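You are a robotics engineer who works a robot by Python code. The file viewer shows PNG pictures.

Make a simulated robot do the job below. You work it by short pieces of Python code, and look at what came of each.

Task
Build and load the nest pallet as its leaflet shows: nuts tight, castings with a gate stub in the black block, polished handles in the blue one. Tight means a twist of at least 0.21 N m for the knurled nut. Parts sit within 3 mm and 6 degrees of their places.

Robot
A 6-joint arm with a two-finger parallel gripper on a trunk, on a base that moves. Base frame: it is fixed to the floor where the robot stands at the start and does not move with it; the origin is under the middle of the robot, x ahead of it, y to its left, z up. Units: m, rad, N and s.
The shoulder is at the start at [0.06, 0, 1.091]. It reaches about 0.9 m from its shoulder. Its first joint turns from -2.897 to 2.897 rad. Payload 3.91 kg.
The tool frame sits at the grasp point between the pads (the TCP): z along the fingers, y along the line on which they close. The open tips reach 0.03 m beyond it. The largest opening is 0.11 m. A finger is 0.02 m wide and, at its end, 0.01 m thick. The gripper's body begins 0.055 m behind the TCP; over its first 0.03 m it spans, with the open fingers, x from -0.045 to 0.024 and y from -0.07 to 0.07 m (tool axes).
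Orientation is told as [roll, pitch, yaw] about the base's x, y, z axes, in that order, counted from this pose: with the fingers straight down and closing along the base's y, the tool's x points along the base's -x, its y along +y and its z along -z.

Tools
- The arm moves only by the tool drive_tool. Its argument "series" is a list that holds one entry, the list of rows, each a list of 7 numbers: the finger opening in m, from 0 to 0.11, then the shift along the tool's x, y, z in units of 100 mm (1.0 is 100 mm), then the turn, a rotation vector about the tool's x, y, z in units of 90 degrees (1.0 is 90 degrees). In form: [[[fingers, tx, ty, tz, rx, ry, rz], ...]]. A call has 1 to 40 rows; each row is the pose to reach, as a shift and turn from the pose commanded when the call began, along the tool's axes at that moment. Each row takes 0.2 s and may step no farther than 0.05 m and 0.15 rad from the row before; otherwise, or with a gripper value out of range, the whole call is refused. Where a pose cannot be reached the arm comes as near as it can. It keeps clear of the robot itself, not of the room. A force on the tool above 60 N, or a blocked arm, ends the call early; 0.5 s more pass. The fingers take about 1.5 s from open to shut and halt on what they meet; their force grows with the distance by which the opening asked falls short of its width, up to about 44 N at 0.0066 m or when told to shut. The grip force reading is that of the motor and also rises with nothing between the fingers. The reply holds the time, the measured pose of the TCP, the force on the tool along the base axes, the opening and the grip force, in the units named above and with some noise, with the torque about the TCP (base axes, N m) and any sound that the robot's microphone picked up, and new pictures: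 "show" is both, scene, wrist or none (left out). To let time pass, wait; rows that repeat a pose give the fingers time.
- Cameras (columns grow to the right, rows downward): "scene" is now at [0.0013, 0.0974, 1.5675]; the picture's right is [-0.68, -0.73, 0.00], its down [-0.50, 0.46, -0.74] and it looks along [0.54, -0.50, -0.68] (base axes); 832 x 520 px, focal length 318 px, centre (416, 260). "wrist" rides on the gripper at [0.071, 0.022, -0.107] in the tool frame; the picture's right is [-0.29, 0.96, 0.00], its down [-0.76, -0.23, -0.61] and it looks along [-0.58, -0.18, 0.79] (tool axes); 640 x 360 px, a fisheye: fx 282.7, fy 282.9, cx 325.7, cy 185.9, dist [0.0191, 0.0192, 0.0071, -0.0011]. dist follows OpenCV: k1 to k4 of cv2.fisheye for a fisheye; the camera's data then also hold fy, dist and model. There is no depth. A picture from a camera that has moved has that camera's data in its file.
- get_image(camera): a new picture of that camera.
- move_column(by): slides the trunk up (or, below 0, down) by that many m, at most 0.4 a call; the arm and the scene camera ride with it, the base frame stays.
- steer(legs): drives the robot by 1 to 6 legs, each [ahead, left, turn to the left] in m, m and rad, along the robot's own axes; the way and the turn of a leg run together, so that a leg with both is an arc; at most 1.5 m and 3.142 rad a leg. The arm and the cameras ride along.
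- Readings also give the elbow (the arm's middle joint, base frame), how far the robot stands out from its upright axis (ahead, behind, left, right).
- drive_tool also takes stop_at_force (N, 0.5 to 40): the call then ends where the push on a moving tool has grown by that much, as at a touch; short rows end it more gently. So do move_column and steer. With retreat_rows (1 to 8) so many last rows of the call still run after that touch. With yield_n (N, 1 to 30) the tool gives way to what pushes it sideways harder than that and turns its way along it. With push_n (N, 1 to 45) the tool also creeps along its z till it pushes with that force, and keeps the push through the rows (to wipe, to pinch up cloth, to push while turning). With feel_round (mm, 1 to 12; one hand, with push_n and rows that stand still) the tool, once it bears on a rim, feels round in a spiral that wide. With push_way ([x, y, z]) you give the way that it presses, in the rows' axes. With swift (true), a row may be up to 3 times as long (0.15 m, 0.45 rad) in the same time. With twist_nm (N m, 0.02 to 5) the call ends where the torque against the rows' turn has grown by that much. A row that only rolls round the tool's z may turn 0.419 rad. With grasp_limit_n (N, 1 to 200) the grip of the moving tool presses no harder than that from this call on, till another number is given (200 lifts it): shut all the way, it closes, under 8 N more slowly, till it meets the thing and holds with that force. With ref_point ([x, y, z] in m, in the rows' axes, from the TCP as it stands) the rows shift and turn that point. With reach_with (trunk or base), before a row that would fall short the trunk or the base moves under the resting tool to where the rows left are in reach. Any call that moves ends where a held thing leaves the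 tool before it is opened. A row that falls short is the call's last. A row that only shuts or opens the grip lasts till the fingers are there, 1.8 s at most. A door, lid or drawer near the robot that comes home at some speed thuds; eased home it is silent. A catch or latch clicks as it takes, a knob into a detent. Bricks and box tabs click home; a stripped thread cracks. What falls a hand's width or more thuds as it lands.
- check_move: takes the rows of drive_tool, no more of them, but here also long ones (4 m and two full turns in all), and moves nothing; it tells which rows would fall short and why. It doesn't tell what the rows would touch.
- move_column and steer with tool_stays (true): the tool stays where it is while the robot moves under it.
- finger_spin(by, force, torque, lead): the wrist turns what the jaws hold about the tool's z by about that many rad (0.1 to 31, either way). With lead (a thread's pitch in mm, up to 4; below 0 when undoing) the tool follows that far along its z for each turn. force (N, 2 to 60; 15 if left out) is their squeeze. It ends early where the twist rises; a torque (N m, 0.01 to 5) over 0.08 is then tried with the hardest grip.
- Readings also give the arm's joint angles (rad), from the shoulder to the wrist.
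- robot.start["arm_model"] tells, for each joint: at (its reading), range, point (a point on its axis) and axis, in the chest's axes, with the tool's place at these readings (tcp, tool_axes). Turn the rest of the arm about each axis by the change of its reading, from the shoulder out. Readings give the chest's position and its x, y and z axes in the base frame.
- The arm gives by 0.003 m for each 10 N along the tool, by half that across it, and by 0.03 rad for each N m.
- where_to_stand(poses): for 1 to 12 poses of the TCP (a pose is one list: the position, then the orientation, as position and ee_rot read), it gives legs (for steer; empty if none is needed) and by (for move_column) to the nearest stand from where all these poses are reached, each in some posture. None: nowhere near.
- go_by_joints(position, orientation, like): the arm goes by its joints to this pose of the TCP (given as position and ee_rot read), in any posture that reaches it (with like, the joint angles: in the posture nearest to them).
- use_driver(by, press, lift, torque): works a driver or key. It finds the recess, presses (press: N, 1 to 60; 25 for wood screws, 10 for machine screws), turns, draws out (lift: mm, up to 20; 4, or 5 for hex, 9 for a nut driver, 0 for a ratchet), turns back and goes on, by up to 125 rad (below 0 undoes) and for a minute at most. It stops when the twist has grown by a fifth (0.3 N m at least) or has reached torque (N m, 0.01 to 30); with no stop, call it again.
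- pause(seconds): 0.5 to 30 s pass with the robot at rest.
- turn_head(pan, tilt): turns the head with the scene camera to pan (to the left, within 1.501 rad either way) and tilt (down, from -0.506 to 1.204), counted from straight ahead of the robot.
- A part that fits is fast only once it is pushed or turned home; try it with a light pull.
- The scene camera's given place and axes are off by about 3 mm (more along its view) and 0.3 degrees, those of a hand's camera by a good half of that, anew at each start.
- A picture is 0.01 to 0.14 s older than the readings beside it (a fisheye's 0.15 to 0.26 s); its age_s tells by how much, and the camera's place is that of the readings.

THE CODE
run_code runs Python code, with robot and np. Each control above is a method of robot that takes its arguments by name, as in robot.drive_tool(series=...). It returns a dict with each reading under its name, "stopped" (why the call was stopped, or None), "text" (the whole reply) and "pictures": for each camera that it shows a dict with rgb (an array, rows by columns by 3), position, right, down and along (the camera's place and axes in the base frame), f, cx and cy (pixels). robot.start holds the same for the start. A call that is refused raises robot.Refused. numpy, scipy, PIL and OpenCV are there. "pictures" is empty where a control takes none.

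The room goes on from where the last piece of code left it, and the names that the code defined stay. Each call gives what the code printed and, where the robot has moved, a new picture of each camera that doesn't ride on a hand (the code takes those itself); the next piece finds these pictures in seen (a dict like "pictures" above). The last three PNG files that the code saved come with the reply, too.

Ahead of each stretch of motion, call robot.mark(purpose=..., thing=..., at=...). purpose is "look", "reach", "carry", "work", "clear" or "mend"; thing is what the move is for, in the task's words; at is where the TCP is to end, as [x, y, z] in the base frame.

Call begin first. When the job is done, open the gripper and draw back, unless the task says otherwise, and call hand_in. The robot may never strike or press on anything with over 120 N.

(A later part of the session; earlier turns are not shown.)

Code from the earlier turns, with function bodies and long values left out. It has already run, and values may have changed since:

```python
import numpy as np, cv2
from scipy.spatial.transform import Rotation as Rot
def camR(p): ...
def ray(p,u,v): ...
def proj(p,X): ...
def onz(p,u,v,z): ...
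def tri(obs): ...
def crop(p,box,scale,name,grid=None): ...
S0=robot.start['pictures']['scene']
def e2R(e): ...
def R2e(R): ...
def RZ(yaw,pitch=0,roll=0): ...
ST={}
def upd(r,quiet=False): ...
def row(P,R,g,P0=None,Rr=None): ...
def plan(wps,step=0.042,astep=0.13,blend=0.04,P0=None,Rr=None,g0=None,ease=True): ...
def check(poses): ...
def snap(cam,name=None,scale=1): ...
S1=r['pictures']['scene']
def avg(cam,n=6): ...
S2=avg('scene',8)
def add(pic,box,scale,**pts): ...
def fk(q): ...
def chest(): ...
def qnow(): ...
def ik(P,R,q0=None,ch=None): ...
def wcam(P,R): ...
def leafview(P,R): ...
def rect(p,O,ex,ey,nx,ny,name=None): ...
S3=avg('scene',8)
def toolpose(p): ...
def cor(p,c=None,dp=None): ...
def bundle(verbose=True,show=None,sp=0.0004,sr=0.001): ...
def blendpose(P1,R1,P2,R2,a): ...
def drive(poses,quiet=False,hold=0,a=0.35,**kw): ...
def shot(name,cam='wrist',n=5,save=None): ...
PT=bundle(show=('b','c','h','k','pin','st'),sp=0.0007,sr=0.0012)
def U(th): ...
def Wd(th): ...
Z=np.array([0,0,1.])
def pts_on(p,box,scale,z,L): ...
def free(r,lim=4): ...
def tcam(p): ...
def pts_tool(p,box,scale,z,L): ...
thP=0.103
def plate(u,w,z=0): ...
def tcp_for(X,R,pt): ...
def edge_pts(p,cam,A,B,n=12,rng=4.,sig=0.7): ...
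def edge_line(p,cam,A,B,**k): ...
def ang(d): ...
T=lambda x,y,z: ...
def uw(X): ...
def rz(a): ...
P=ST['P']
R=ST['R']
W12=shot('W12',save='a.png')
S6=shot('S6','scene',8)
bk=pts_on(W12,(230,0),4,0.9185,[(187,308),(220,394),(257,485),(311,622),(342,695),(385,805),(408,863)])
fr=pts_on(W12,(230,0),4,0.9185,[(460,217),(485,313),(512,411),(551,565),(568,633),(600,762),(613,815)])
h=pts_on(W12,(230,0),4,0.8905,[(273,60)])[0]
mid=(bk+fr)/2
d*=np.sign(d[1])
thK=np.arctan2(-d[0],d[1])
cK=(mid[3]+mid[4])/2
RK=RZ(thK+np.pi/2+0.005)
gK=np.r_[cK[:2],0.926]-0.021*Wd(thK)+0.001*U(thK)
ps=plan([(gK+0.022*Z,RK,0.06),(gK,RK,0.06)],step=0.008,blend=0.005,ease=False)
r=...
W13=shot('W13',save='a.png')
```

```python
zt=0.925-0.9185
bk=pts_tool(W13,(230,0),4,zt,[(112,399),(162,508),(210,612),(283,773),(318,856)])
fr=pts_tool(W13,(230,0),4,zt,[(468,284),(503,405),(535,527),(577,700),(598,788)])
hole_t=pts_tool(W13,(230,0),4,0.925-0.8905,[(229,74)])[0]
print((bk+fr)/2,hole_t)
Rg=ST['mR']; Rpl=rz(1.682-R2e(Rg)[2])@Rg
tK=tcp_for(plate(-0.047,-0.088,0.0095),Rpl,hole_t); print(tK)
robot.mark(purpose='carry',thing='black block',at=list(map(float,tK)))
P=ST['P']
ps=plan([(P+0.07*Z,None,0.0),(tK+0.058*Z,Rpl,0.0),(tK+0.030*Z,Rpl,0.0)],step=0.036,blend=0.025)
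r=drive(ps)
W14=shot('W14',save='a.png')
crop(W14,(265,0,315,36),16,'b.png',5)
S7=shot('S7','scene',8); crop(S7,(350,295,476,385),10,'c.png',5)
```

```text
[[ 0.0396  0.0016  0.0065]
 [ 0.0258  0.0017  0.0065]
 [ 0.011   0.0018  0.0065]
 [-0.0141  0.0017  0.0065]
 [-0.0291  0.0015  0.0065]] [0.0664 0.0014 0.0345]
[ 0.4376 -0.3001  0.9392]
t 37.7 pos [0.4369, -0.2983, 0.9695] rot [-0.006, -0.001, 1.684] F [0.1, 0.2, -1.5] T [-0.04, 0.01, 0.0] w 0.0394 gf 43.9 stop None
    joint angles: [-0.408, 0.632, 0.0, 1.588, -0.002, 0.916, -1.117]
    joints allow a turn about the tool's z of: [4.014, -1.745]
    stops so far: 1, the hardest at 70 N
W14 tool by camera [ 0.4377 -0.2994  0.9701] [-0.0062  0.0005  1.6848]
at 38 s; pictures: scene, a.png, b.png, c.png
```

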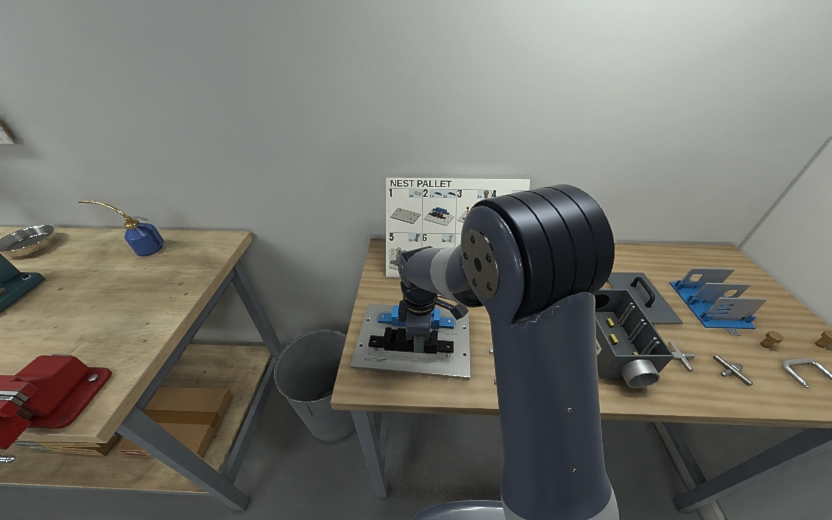

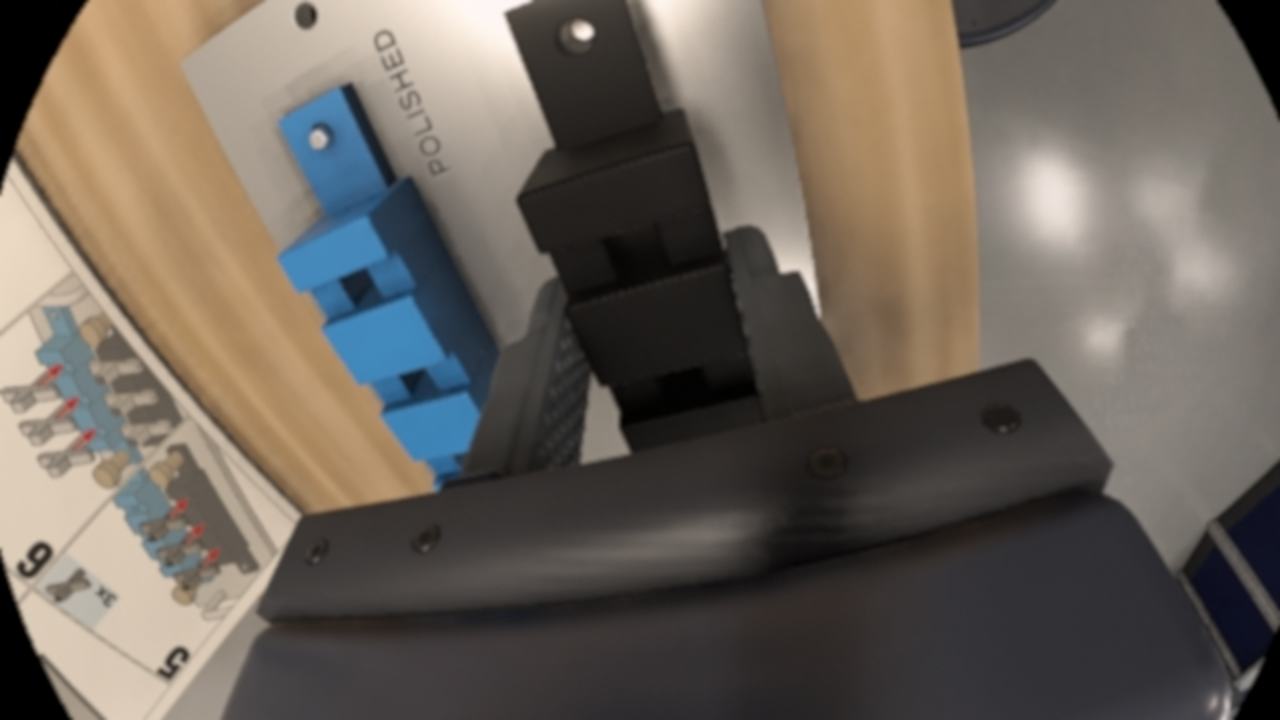

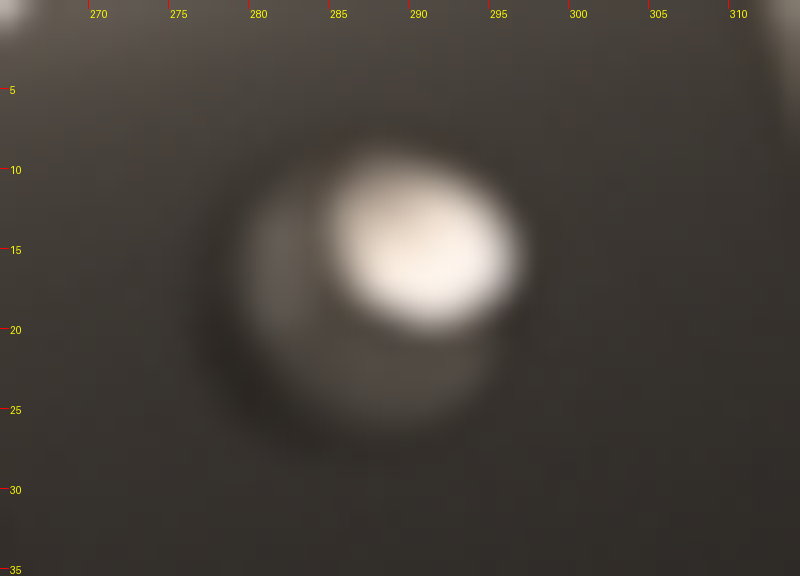

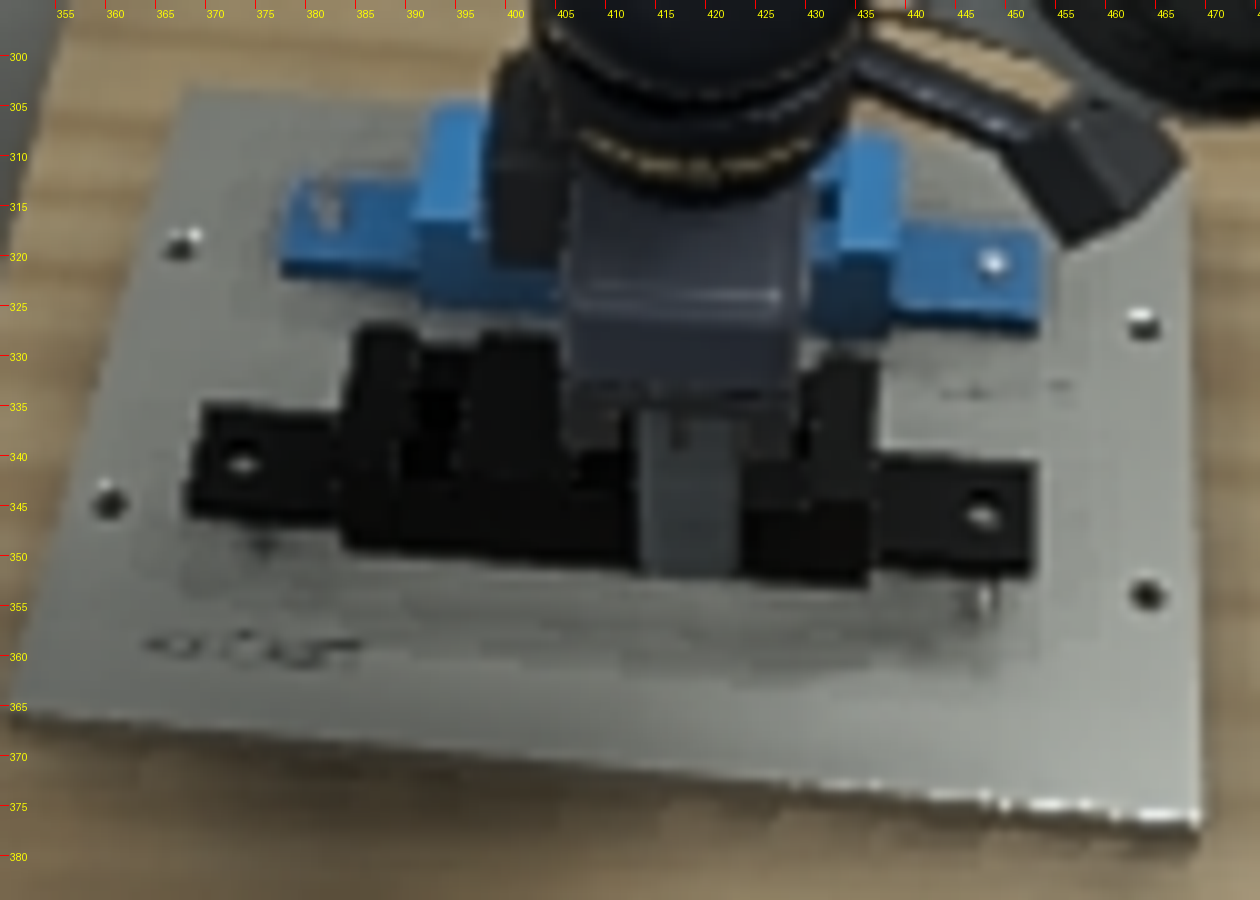

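```python
c=cor(W14); P9,R9=toolpose(W14); T=lambda x,y,z:P9+R9@np.array([x,y,z])
X=onz(c,291.4,13.9,0.919); print('stud',uw(X),R9.T@(X-P9),'hole',uw(T(hole_t[0],0.0016,0.0425)))
print('pinBR',uw(onz(c,318/2-.5,137/2-.5,0.907)),'hBR',uw(onz(c,306/2-.5,15/2-.5,0.895)))
for nm,A,B in [('back',plate(0.098,-0.13),plate(0.098,-0.07)),('back',plate(0.098,0.05),plate(0.098,0.08)),('front',plate(-0.098,-0.09),plate(-0.098,-0.04)),('front',plate(-0.098,-0.04),plate(-0.098,0.02)),('blue b',plate(0.067,-0.03,0.037),plate(0.067,-0.01,0.037)),('blue b',plate(0.067,0.01,0.037),plate(0.067,0.03,0.037))]:
    m,d,s,n=edge_line(W14,c,A,B,rng=4); print(nm,uw(m),'ang',ang(d),s,n)
for nm,A,B in [('ear b',T(0.072,-0.0122,0.0345),T(0.046,-0.0122,0.0345)),('top b',T(0.037,-0.018,0.0065),T(0.028,-0.018,0.0065)),('top b',T(0.008,-0.018,0.0065),T(-0.011,-0.018,0.0065)),('top b',T(-0.031,-0.018,0.0065),T(-0.037,-0.018,0.0065))]:
    m,d,s,n=edge_line(W14,c,A,B,rng=3); print(nm,R9.T@(m-P9),uw(m),'ang',ang(d),s,n)
S7['dp']=S2.get('dp'); c5=cor(S7)
for nm,q,z in [('L b',(202,403),0.9355),('L f',(186,519),0.9275),('R b',(1038,463),0.9355),('R f',(1033,578),0.9275),('hL',(243,461),0.9355),('hR',(983,513),0.9355),('hFL',(109,502),0.895),('hFR',(1147,595),0.895)]: print(nm,uw(onz(c5,350+q[0]/10-.5,295+q[1]/10-.5,z)))
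```

```text
stud [-0.0471 -0.0884  0.919 ] [0.0672 0.002  0.0511] hole [-0.0468 -0.0875  0.9276]
pinBR [ 0.0483 -0.0896  0.907 ] hBR [ 0.0401 -0.1291  0.895 ]
back [ 0.0988 -0.1     0.895 ] ang 0.0997160160741852 4.887532521809532e-05 12
back [0.0986 0.0707 0.895 ] ang 0.251538506776102 0.0020789477703932625 8
front [-0.098 -0.065  0.895] ang 0.09500703437817205 0.0005595978913725372 12
front [-0.0981 -0.01    0.895 ] ang 0.10602897905469796 0.00014135057676492756 12
blue b [ 0.0683 -0.0197  0.932 ] ang 0.10917043809716873 5.2074099317388816e-05 12
blue b [0.0682 0.0205 0.932 ] ang 0.11110433156508963 3.964254022175517e-05 12
ear b [ 0.059  -0.0124  0.0345] [-0.0329 -0.08    0.9357] ang 0.11699349204748757 1.5494403793169722e-05 12
top b [ 0.0325 -0.0182  0.0065] [-0.0276 -0.0534  0.9637] ang 0.1162645249648615 1.3850679112877086e-05 12
top b [-0.0018 -0.0183  0.0065] [-0.0279 -0.0191  0.9637] ang 0.1409452310326039 0.0001672600070207301 11
top b [-0.034  -0.0179  0.0065] [-0.0286  0.0131  0.9637] ang 0.11682028570259839 2.0183705480101095e-05 12
L b [-0.0365  0.1018  0.9355]
L f [-0.0637  0.1005  0.9275]
R b [-0.0335 -0.0988  0.9355]
R f [-0.0596 -0.0986  0.9275]
hL [-0.0519  0.0886  0.9355]
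hR [-0.0486 -0.0863  0.9355]
hFL [-0.0395  0.1288  0.895 ]
hFR [-0.0401 -0.1282  0.895 ]
at 38 s; pictures: none, as the robot has not moved
```

```python
P=ST['P']+0.0007*U(thP)-0.0009*Wd(thP); R=rz(-0.013)@ST['R']
ps=[(P-0.001*Z,R,0.0),(P-0.003*Z,R,0.0)]+[(P-(0.003+0.004*i)*Z,R,0.0) for i in range(1,9)]
r=drive(ps,stop_at_force=6)
W15=shot('W15',save='a.png')
S8=shot('S8','scene',8); crop(S8,(350,295,476,385),10,'c.png',5)
```

```text
t 40.3 pos [0.4389, -0.2997, 0.9396] rot [-0.003, -0.004, 1.673] F [-1.9, -0.5, -0.5] T [0.06, 0.04, 0.07] w 0.0394 gf 44.6 stop stopped in row 10: the force on the tool changed by as much as was asked; the commanded pose now lies on the row's line, as far along as the tool got
    joint angles: [-0.401, 0.693, 0.0, 1.6, 0.005, 0.843, -1.115]
    joints allow a turn about the tool's z of: [4.014, -1.92]
    stops so far: 1, the hardest at 70 N
    stopped in row 10: the force on the tool changed by as much as was asked; the commanded pose now lies on the row's line, as far along as the tool got
W15 tool by camera [ 0.4383 -0.2987  0.9392] [-0.002  -0.0039  1.6721]
at 40 s; pictures: scene, a.png, c.png
```

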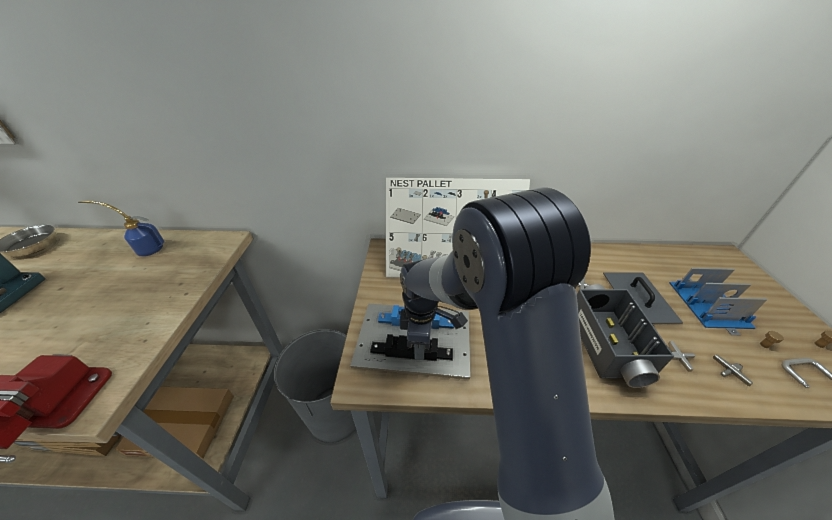

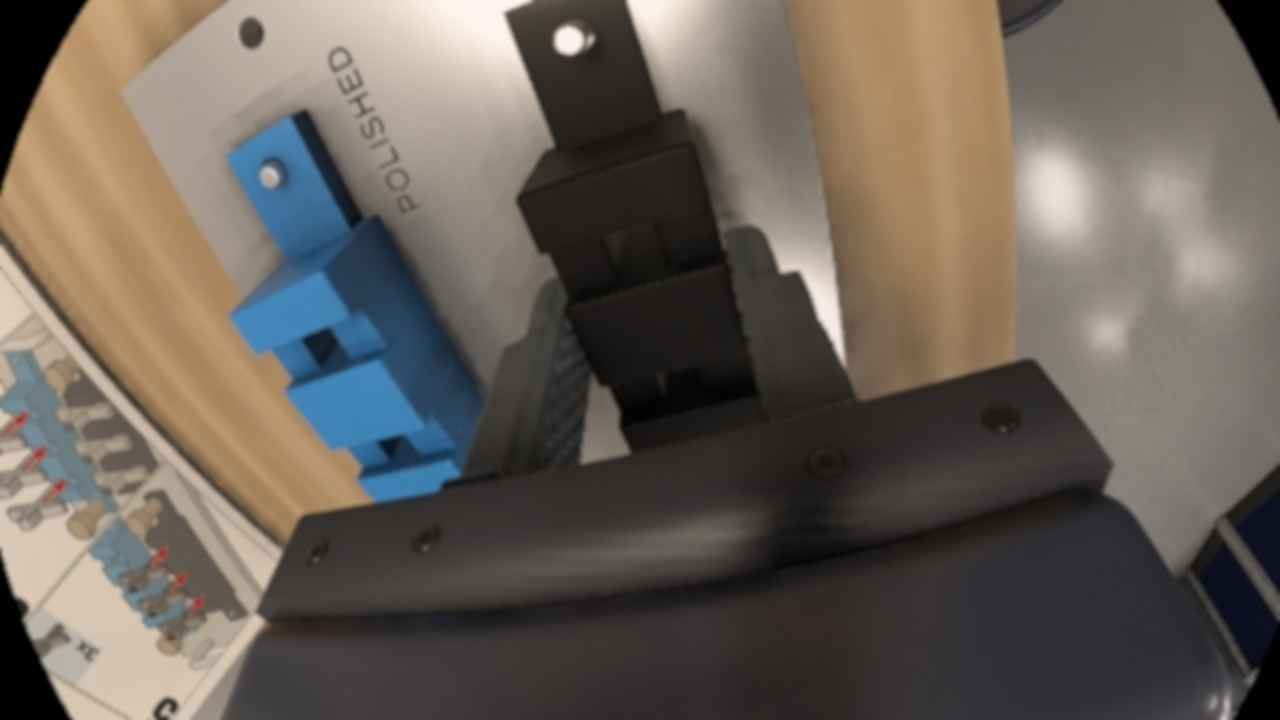

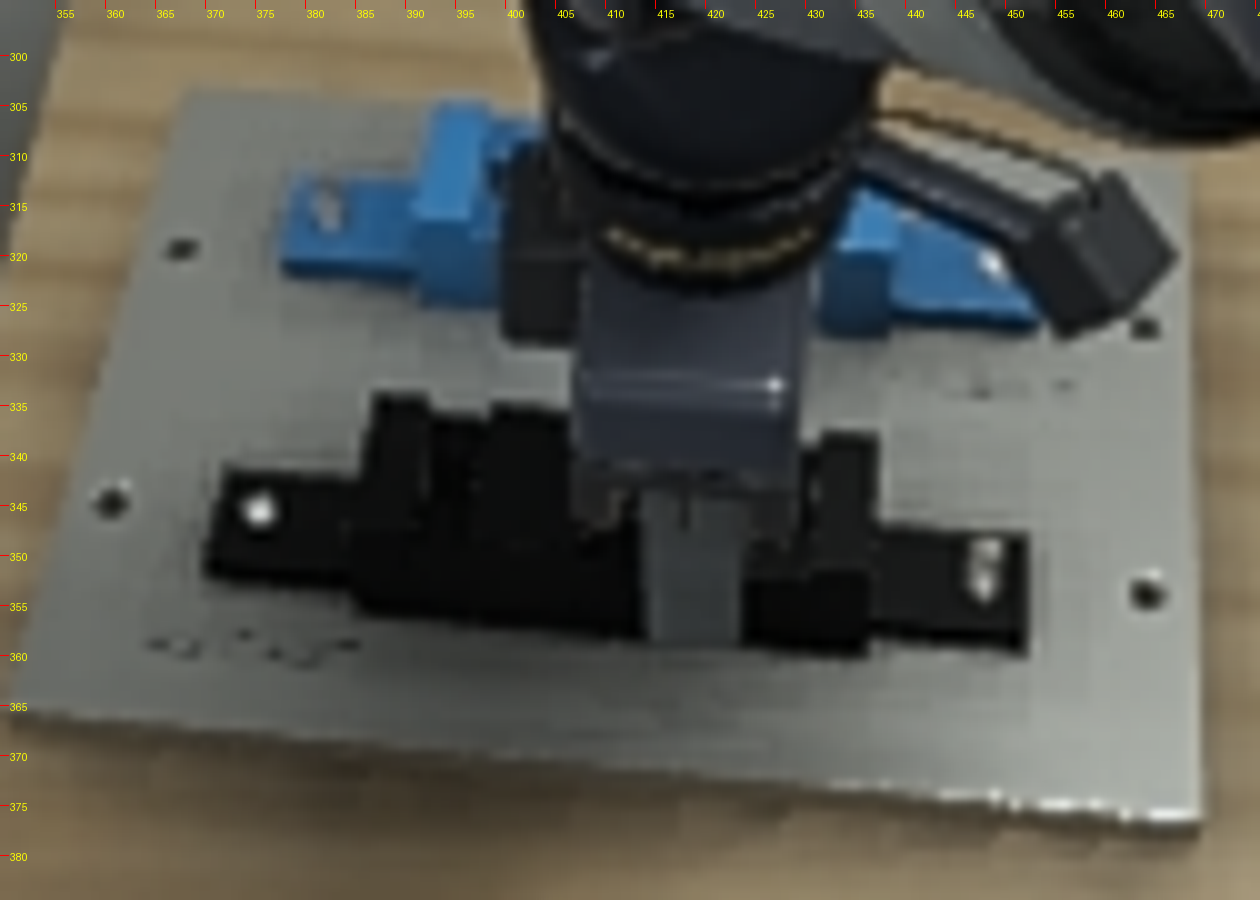

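```python
c=cor(S2); eL=onz(c,331,403,0.881); eR=onz(cor(S1),551.6,219.8,0.881); print(eL,eR,ang(eL-eR))
P=ST['P']; R=ST['R']
robot.mark(purpose='clear',thing='black block',at=list(map(float,P+0.11*Z)))
r=drive([(P,R,0.058)],quiet=True)
r=drive(plan([(P+0.05*Z,None,0.058),(P+0.12*Z+0.01*U(thP)-0.06*Wd(thP),None,0.058)],step=0.04))
W16=shot('W16',save='a.png')
robot.mark(purpose='reach',thing='knurled nut',at=[0.679,-1.282,0.94])
r=upd(robot.steer(legs=[[0.055,-0.36,0.0]])); print(r['robot x, y, heading'],r['chest position'],r['stands out'])
S9=shot('S9','scene',8); W17=shot('W17',save='b.png')
```

```text
[ 0.2826 -0.1329  0.881 ] [ 0.4995 -1.3862  0.881 ] 0.17138282732243257
t 42.4 pos [0.4544, -0.3606, 1.0585] rot [-0.003, -0.004, 1.673] F [0.6, 0.4, 0.2] T [-0.03, -0.02, -0.01] w 0.0586 gf 0.0 stop None
    joint angles: [-0.262, 0.461, 0.0, 1.534, 0.005, 1.143, -1.253]
    joints allow a turn about the tool's z of: [4.189, -1.745]
    stops so far: 1, the hardest at 70 N
W16 tool by camera [ 0.4557 -0.3594  1.0591] [-0.0008 -0.0029  1.672 ]
t 44.8 pos [0.5667, -0.7078, 1.0592] rot [-0.001, -0.005, 1.675] F [0.4, 0.5, -0.3] T [0.0, -0.02, 0.01] w 0.0586 gf 0.1 stop None
    joint angles: [-0.262, 0.461, 0.0, 1.534, 0.003, 1.145, -1.253]
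    stops so far: 1, the hardest at 70 N
[0.1117, -0.8966, 0.162] [0.1153, -0.8941, 1.0912] [0.533, 0.296, 0.296, 0.296]
W17 tool by camera [ 0.5663 -0.7078  1.0591] [-0.0004 -0.0027  1.6749]
at 45 s; pictures: scene, a.png, b.png
```

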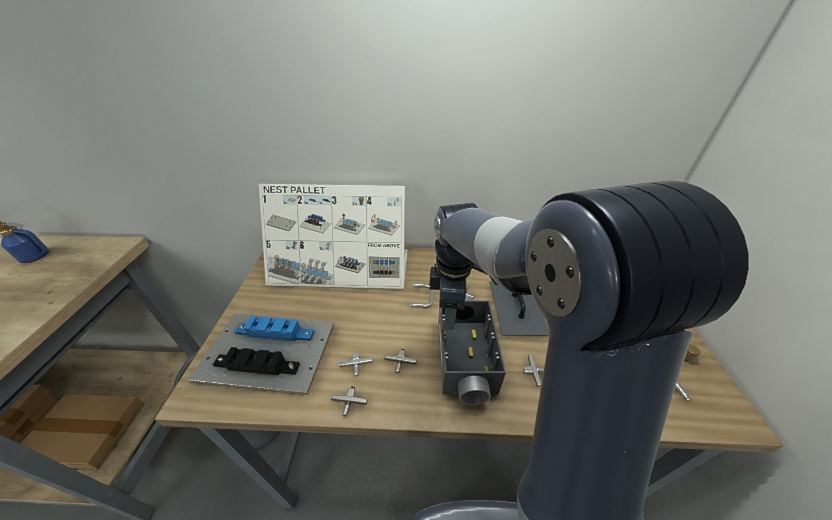

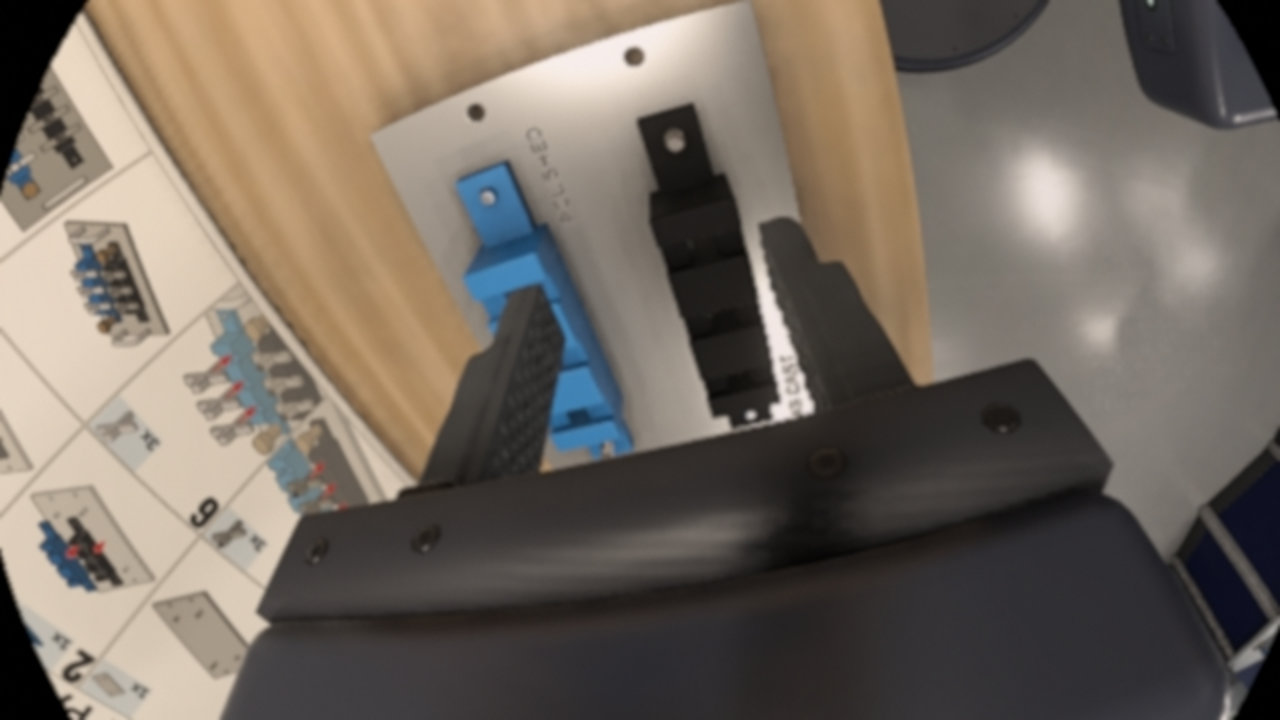

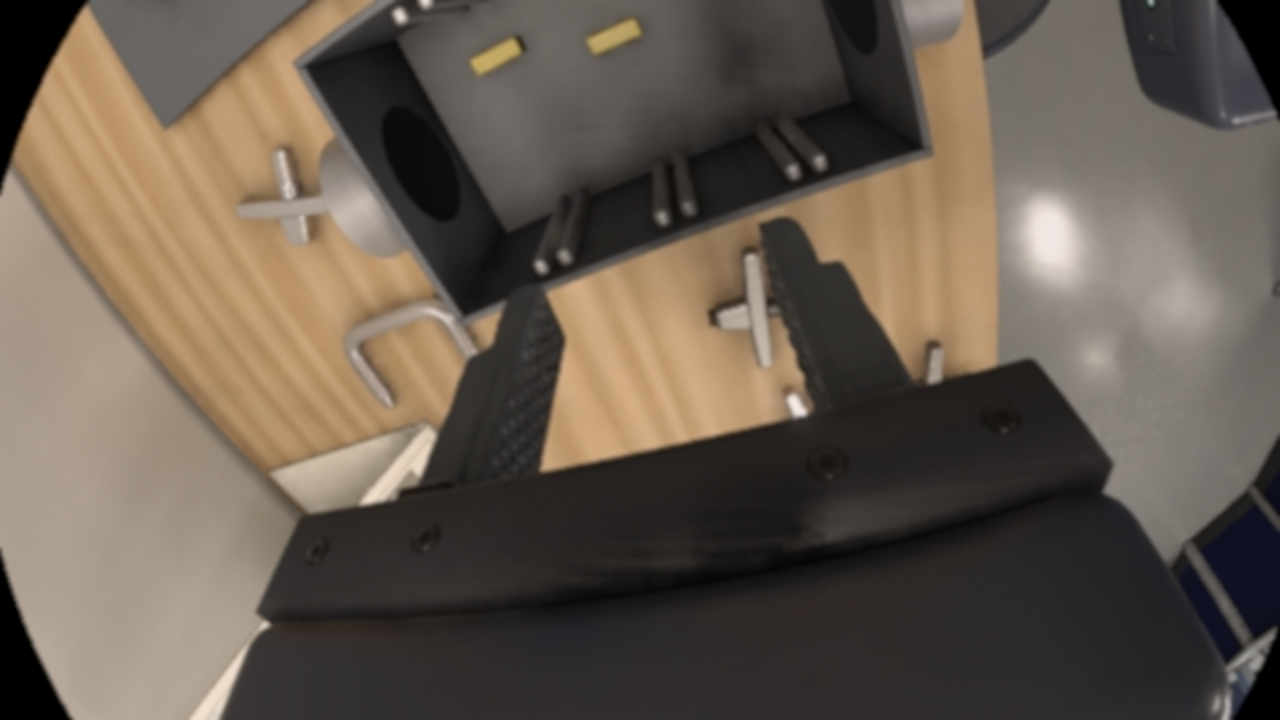

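```python
thT=0.171
def bw(X):
    X=np.asarray(X); return np.stack([X@U(thT),X@Wd(thT),X[...,2]],-1)
print('bench corners',bw(eL),bw(eR))
print('wall foot',[bw(onz(cor(S1),*q,0)) for q in [(541,371),(520,357)]],[bw(onz(cor(S0),*q,0)) for q in [(563,303),(535,291)]])
print('room corner',bw(tri([(cor(S0),469,130),(cor(S1),438,163)])[0]))
print('nuts',bw(PT['n1']),bw(PT['n2']),'robot',bw(np.array(ST['r']['chest position'])))
crop(S9,(395,275,545,415),7,'a.png',10)
crop(S3,(660,255,832,400),7,'b.png',10)
crop(S2,(520,260,700,400),7,'c.png',10)
```

```text
bench corners [ 0.2559 -0.179   0.881 ] [ 0.2564 -1.451   0.881 ]
wall foot [array([ 0.0553, -1.4778,  0.    ]), array([ 0.1768, -1.4687,  0.    ])] [array([ 0.0555, -1.4745,  0.    ]), array([ 0.2346, -1.4651,  0.    ])]
room corner [ 0.8387 -1.4626  0.8991]
nuts [ 0.4456 -1.2412  0.9161] [ 0.4505 -1.3789  0.9155] robot [-0.0385 -0.9007  1.0912]
at 45 s; pictures: a.png, b.png, c.png
```

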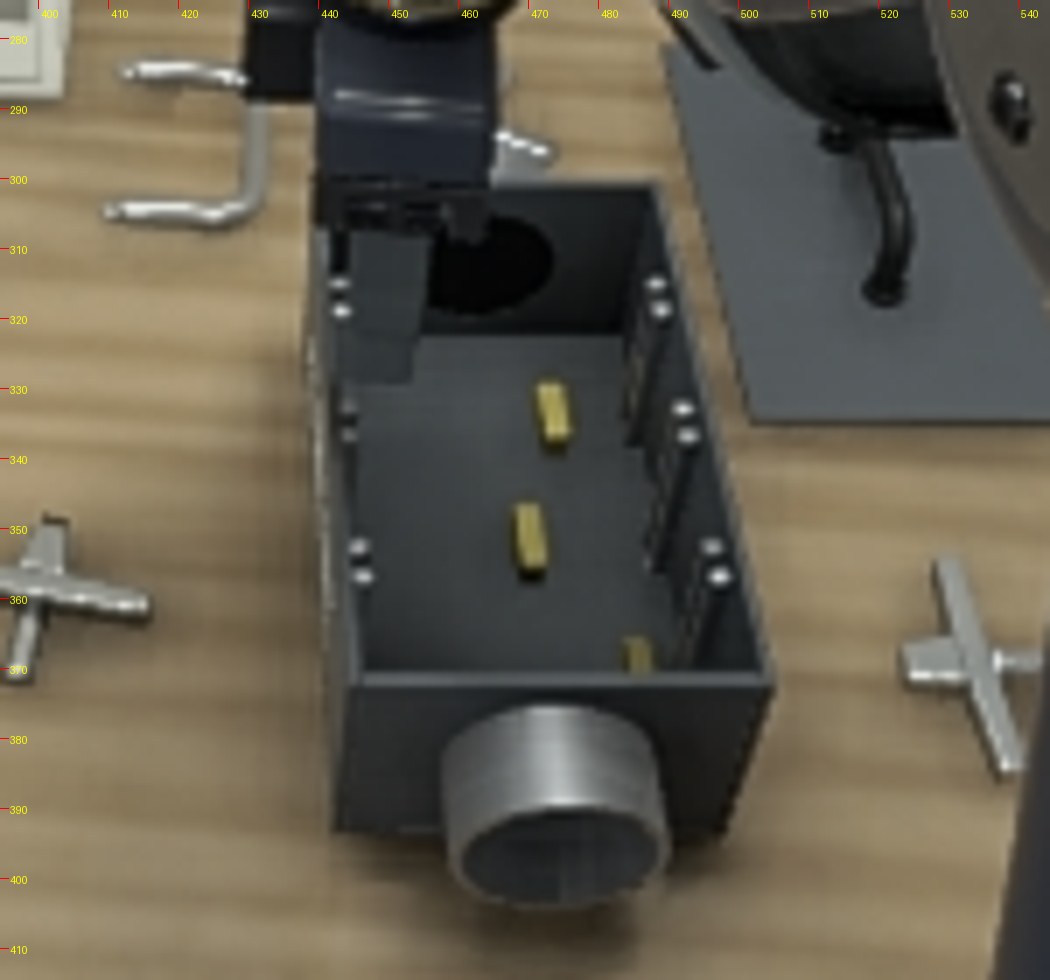

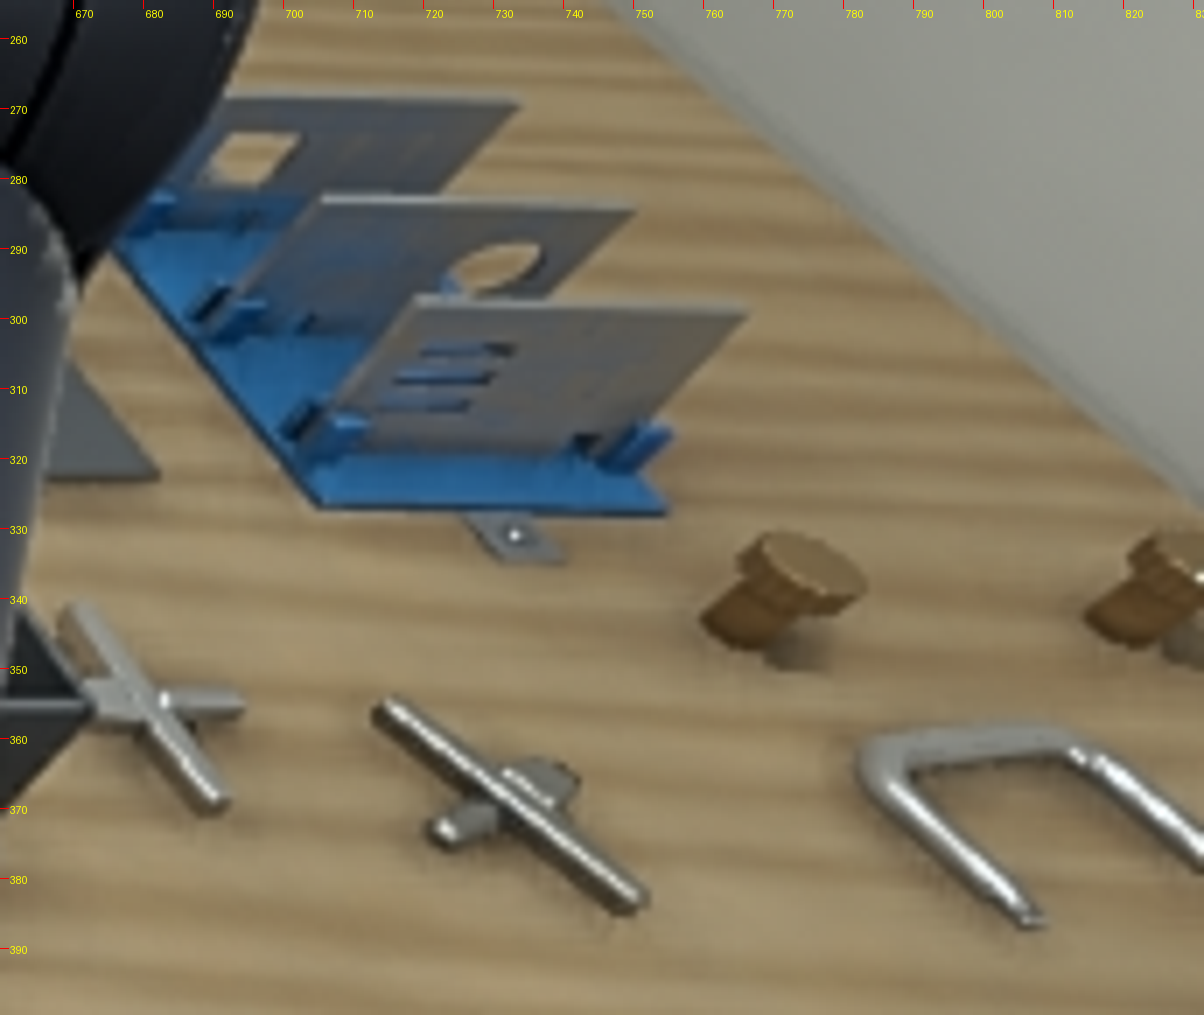

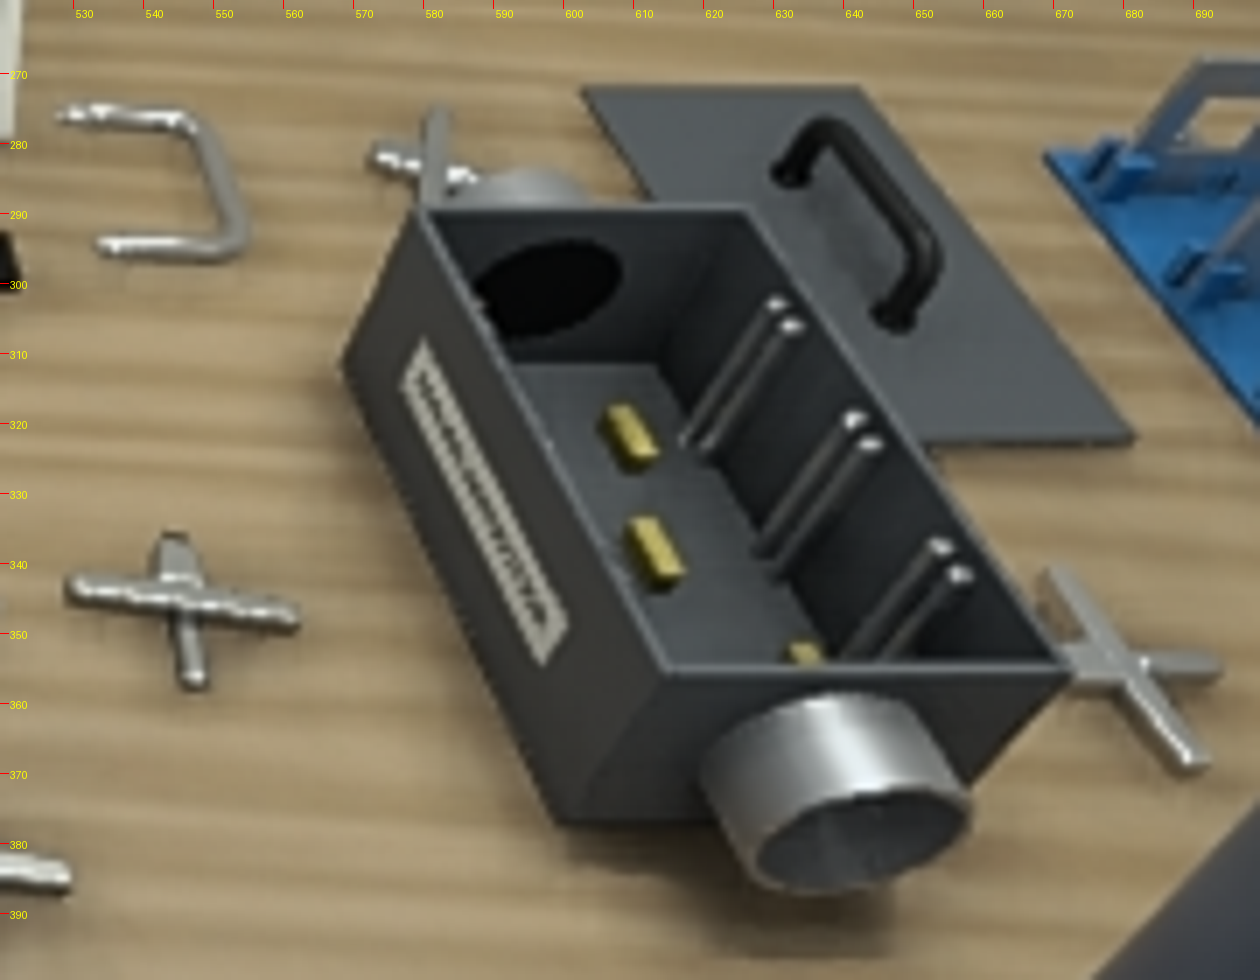

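```python
add('S9',(395,275),7,xFL=(355,682),xFR=(773,682),xBR=(657,186),u1b=(123,72),u1f=(106,211),Et=(945,563),Eb=(1008,768),Eh=(905,661))
add('S2',(520,260),7,xFL=(664,668),xFR=(1071,671),xBR=(748,206),xBL=(417,208),u1b=(60,114),u1f=(96,246),Et=(1052,573),Eb=(1192,763),Es=(1220,663),Db=(438,108),Dh=(372,154))
add('W17',(0,0),2,xFL=(931,152),xBL=(462,319),xBR=(297,63),u1b=(392,403),Db=(238,210),Dh=(299,242),Ds=(282,151))
add('W3',(0,0),2,u1b=(376,114),u1f=(498,57))
add('S3',(660,255),7,n1=(812,566),u2a=(1036,920),Fl=(388,707),Fr=(637,897),Fs=(440,829),rFL=(416,299),rFR=(748,313))
add('S1',(425,180),8,rFR=(295,112))
add('W2',(140,80),5.5,Et=(1069,358),Eb=(934,140),Es=(903,300),Eh=(1082,212))
def B(u,w,z): return u*U(thT)+w*Wd(thT)+z*Z
robot.mark(purpose='reach',thing='knurled nut',at=[0.679,-1.282,0.94])
ps=plan([(B(0.42,-0.98,1.06),RZ(0.15),0.055),(B(0.42,-1.17,1.045),RZ(-1.3),0.052)],astep=0.145,blend=0.1)
check(ps)
r=drive(ps)
W18=shot('W18',save='a.png'); S10=shot('S10','scene',6)
crop(W18,(200,0,440,240),4,'b.png',10)
```

```text
every row is in reach
t 49.7 pos [0.6126, -1.0824, 1.0455] rot [-0.004, -0.003, -1.301] F [-0.9, 0.2, 0.1] T [-0.03, 0.01, -0.02] w 0.0523 gf 0.1 stop None
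    joint angles: [0.581, 0.6, 0.0, 1.367, -0.003, 1.176, 0.881]
    joints allow a turn about the tool's z of: [2.094, -3.84]
    stops so far: 1, the hardest at 70 N
W18 tool by camera [ 0.6127 -1.0811  1.0458] [-0.0029 -0.0005 -1.3009]
at 50 s; pictures: scene, a.png, b.png
```

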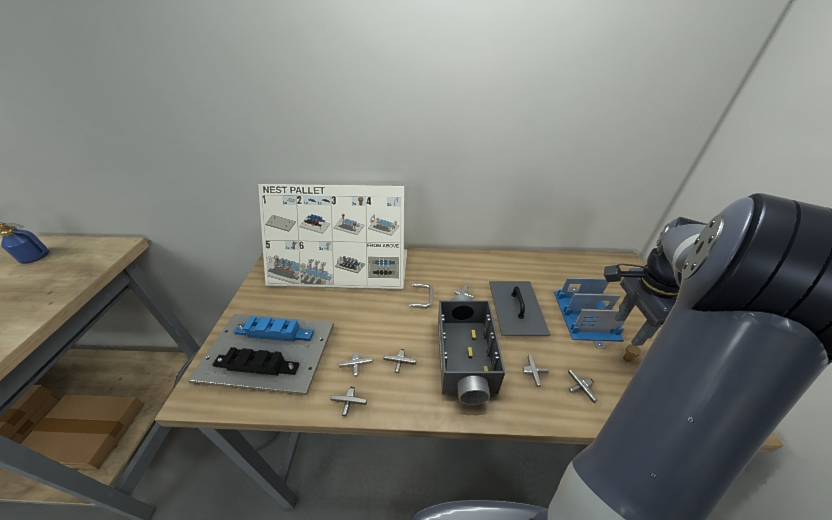

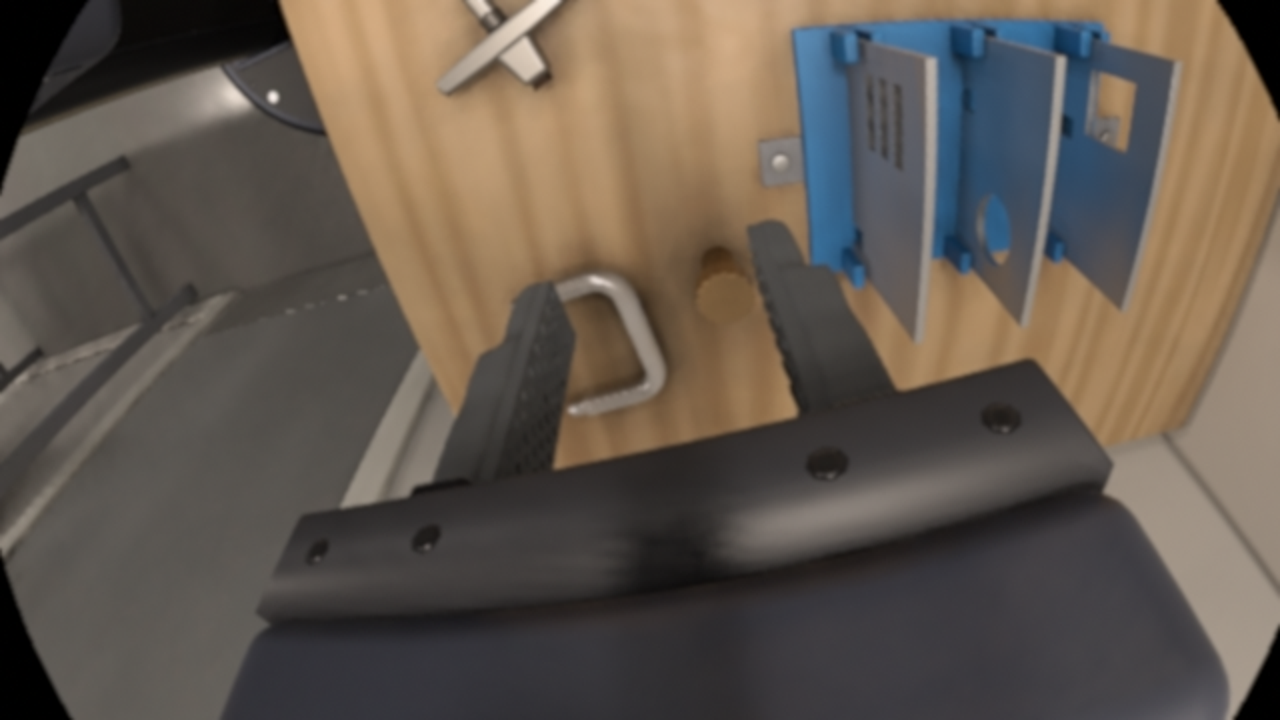

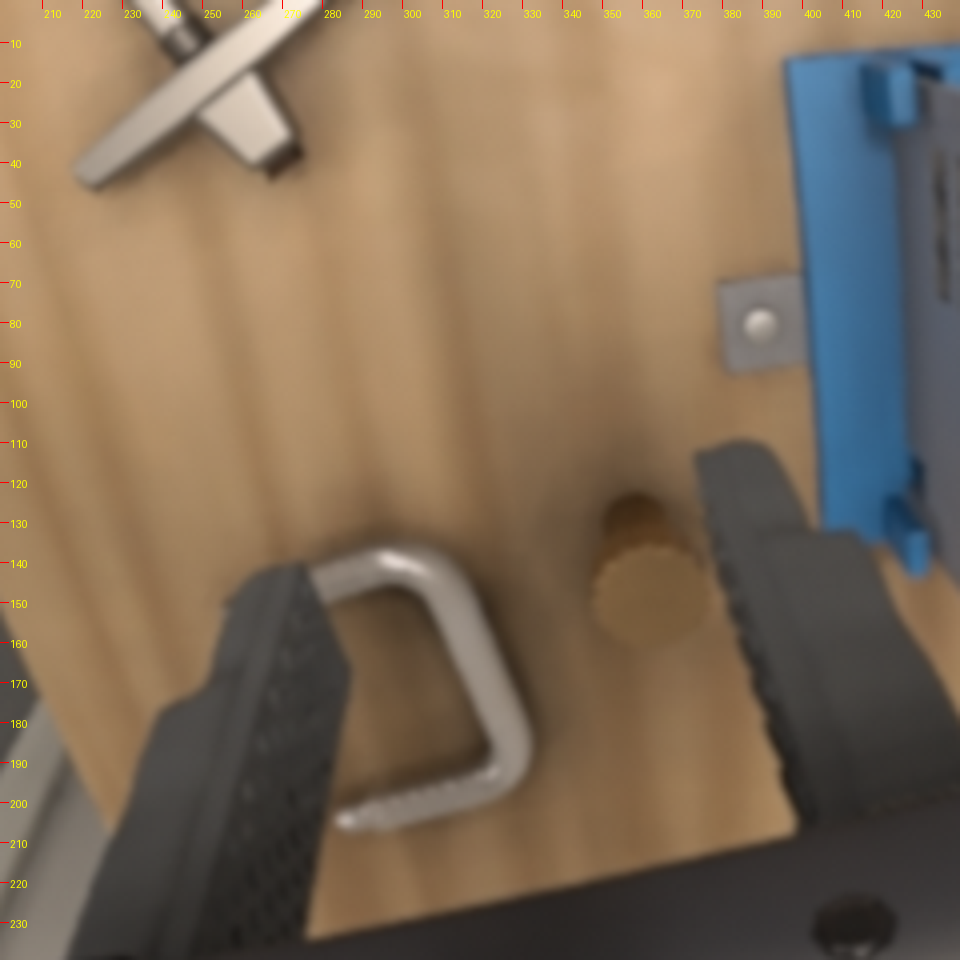

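```python
add('W18',(200,0),4,n1=(650,596),u2b=(338,821))
add('W18',(0,0),2,rFL=(932,58),rFR=(920,342))
PT=bundle(show=('zz',),sp=0.0007,sr=0.0012)
for k in PT:
    if k[0] in 'nuxrDEFABC': print(k,bw(PT[k]))
n2=PT['n2']
RN=RZ(-1.38)
ps=plan([(n2+0.07*Wd(thT)+0.095*Z,None,0.052),(n2+0.012*Wd(thT)+0.052*Z,RN,0.052)],step=0.036,blend=0.04)
r=drive(ps)
W19=shot('W19',save='a.png'); S11=shot('S11','scene',6)
crop(W19,(240,0,420,200),5,'b.png',10)
```

```text
{'S': array([-0.0016,  0.0002,  0.0007, -0.0066, -0.0027,  0.0032]), 'W': array([-0.0007,  0.0004,  0.0001, -0.0038,  0.0008, -0.0004])} rms px 0.2147623271146992
S0 [ 0.1412 -0.0232 -0.015   0.0176  0.5778  0.1664]
S1 [ 0.1352 -0.0583 -0.2255  0.0894  0.103  -0.2346]
S2 [ 0.0439  0.1656  0.2292 -0.2557  0.2435  0.1536]
S3 [-0.2509  0.1644  0.0433 -0.4245 -1.4364  0.1604]
S9 [-0.1607 -0.245   0.0038  0.3254 -0.0784 -0.0919]
W1 [-0.0579  0.4803  0.0459 -0.5509  0.0519  0.0411]
W10 [ 0.1845  0.158   0.1348 -0.0967  0.0763  0.0412]
W17 [-0.898  -0.4044 -0.8895  0.0822 -0.9124  0.0208]
W18 [-0.333  -0.1599  0.3798  0.2777 -0.24    0.1897]
W2 [ 0.4452  0.4792 -0.6719 -0.1508  0.166   1.1058]
W3 [ 0.3099  0.228   0.5169 -0.1859  0.8196 -0.0547]
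W4 [-0.3884 -0.0945  0.3044 -0.128  -0.1572 -0.4416]
W5 [ 0.3799 -0.3468 -0.0197  0.2171  0.295  -0.8628]
W9 [-0.0244 -0.1957 -0.14    0.1166 -0.018   0.0041]
  big W3 stFR [0.8 0.2]
Al [ 0.3163 -0.5426  0.8884]
Ar [ 0.3088 -0.6192  0.8904]
As [ 0.281 -0.578  0.889]
Bl [ 0.3958 -0.5405  0.8901]
Br [ 0.4109 -0.6168  0.8911]
Bs [ 0.3722 -0.5856  0.8892]
Cl [ 0.4192 -0.6454  0.8906]
Cr [ 0.4092 -0.7226  0.8917]
Cs [ 0.3828 -0.6798  0.8904]
Db [ 0.676  -0.8667  0.8907]
Dh [ 0.6499 -0.8294  0.8892]
Eb [ 0.36   -1.0006  0.8938]
Eh [ 0.3955 -0.9748  0.896 ]
Es [ 0.396  -1.0294  0.8982]
Et [ 0.4359 -0.9981  0.8924]
Fl [ 0.3988 -1.0808  0.8924]
Fr [ 0.3298 -1.1139  0.8908]
Fs [ 0.3514 -1.0675  0.8926]
n1 [ 0.4413 -1.235   0.922 ]
n2 [ 0.4489 -1.3748  0.9199]
rFL [ 0.5215 -1.1273  0.9668]
rFR [ 0.5229 -1.247   0.9629]
u1b [ 0.6701 -0.7005  0.8867]
u1f [ 0.5897 -0.698   0.8877]
u2a [ 0.3274 -1.2366  0.8899]
u2b [ 0.3384 -1.313   0.8928]
xBL [ 0.5285 -0.7791  0.9747]
xBR [ 0.5311 -0.8987  0.9781]
xFL [ 0.3346 -0.7849  0.9765]
xFR [ 0.3382 -0.9071  0.9767]
t 52.3 pos [0.6742, -1.2681, 0.9737] rot [0.005, 0.004, -1.383] F [0.5, 0.6, -0.8] T [0.01, -0.01, -0.02] w 0.0523 gf 0.1 stop None
    joint angles: [0.817, 1.084, 0.0, 0.726, 0.007, 1.33, 0.724]
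    joints allow a turn about the tool's z of: [2.269, -3.665]
    stops so far: 1, the hardest at 70 N
W19 tool by camera [ 0.672  -1.2673  0.9718] [ 0.0056  0.0051 -1.3825]
at 52 s; pictures: scene, a.png, b.png
```

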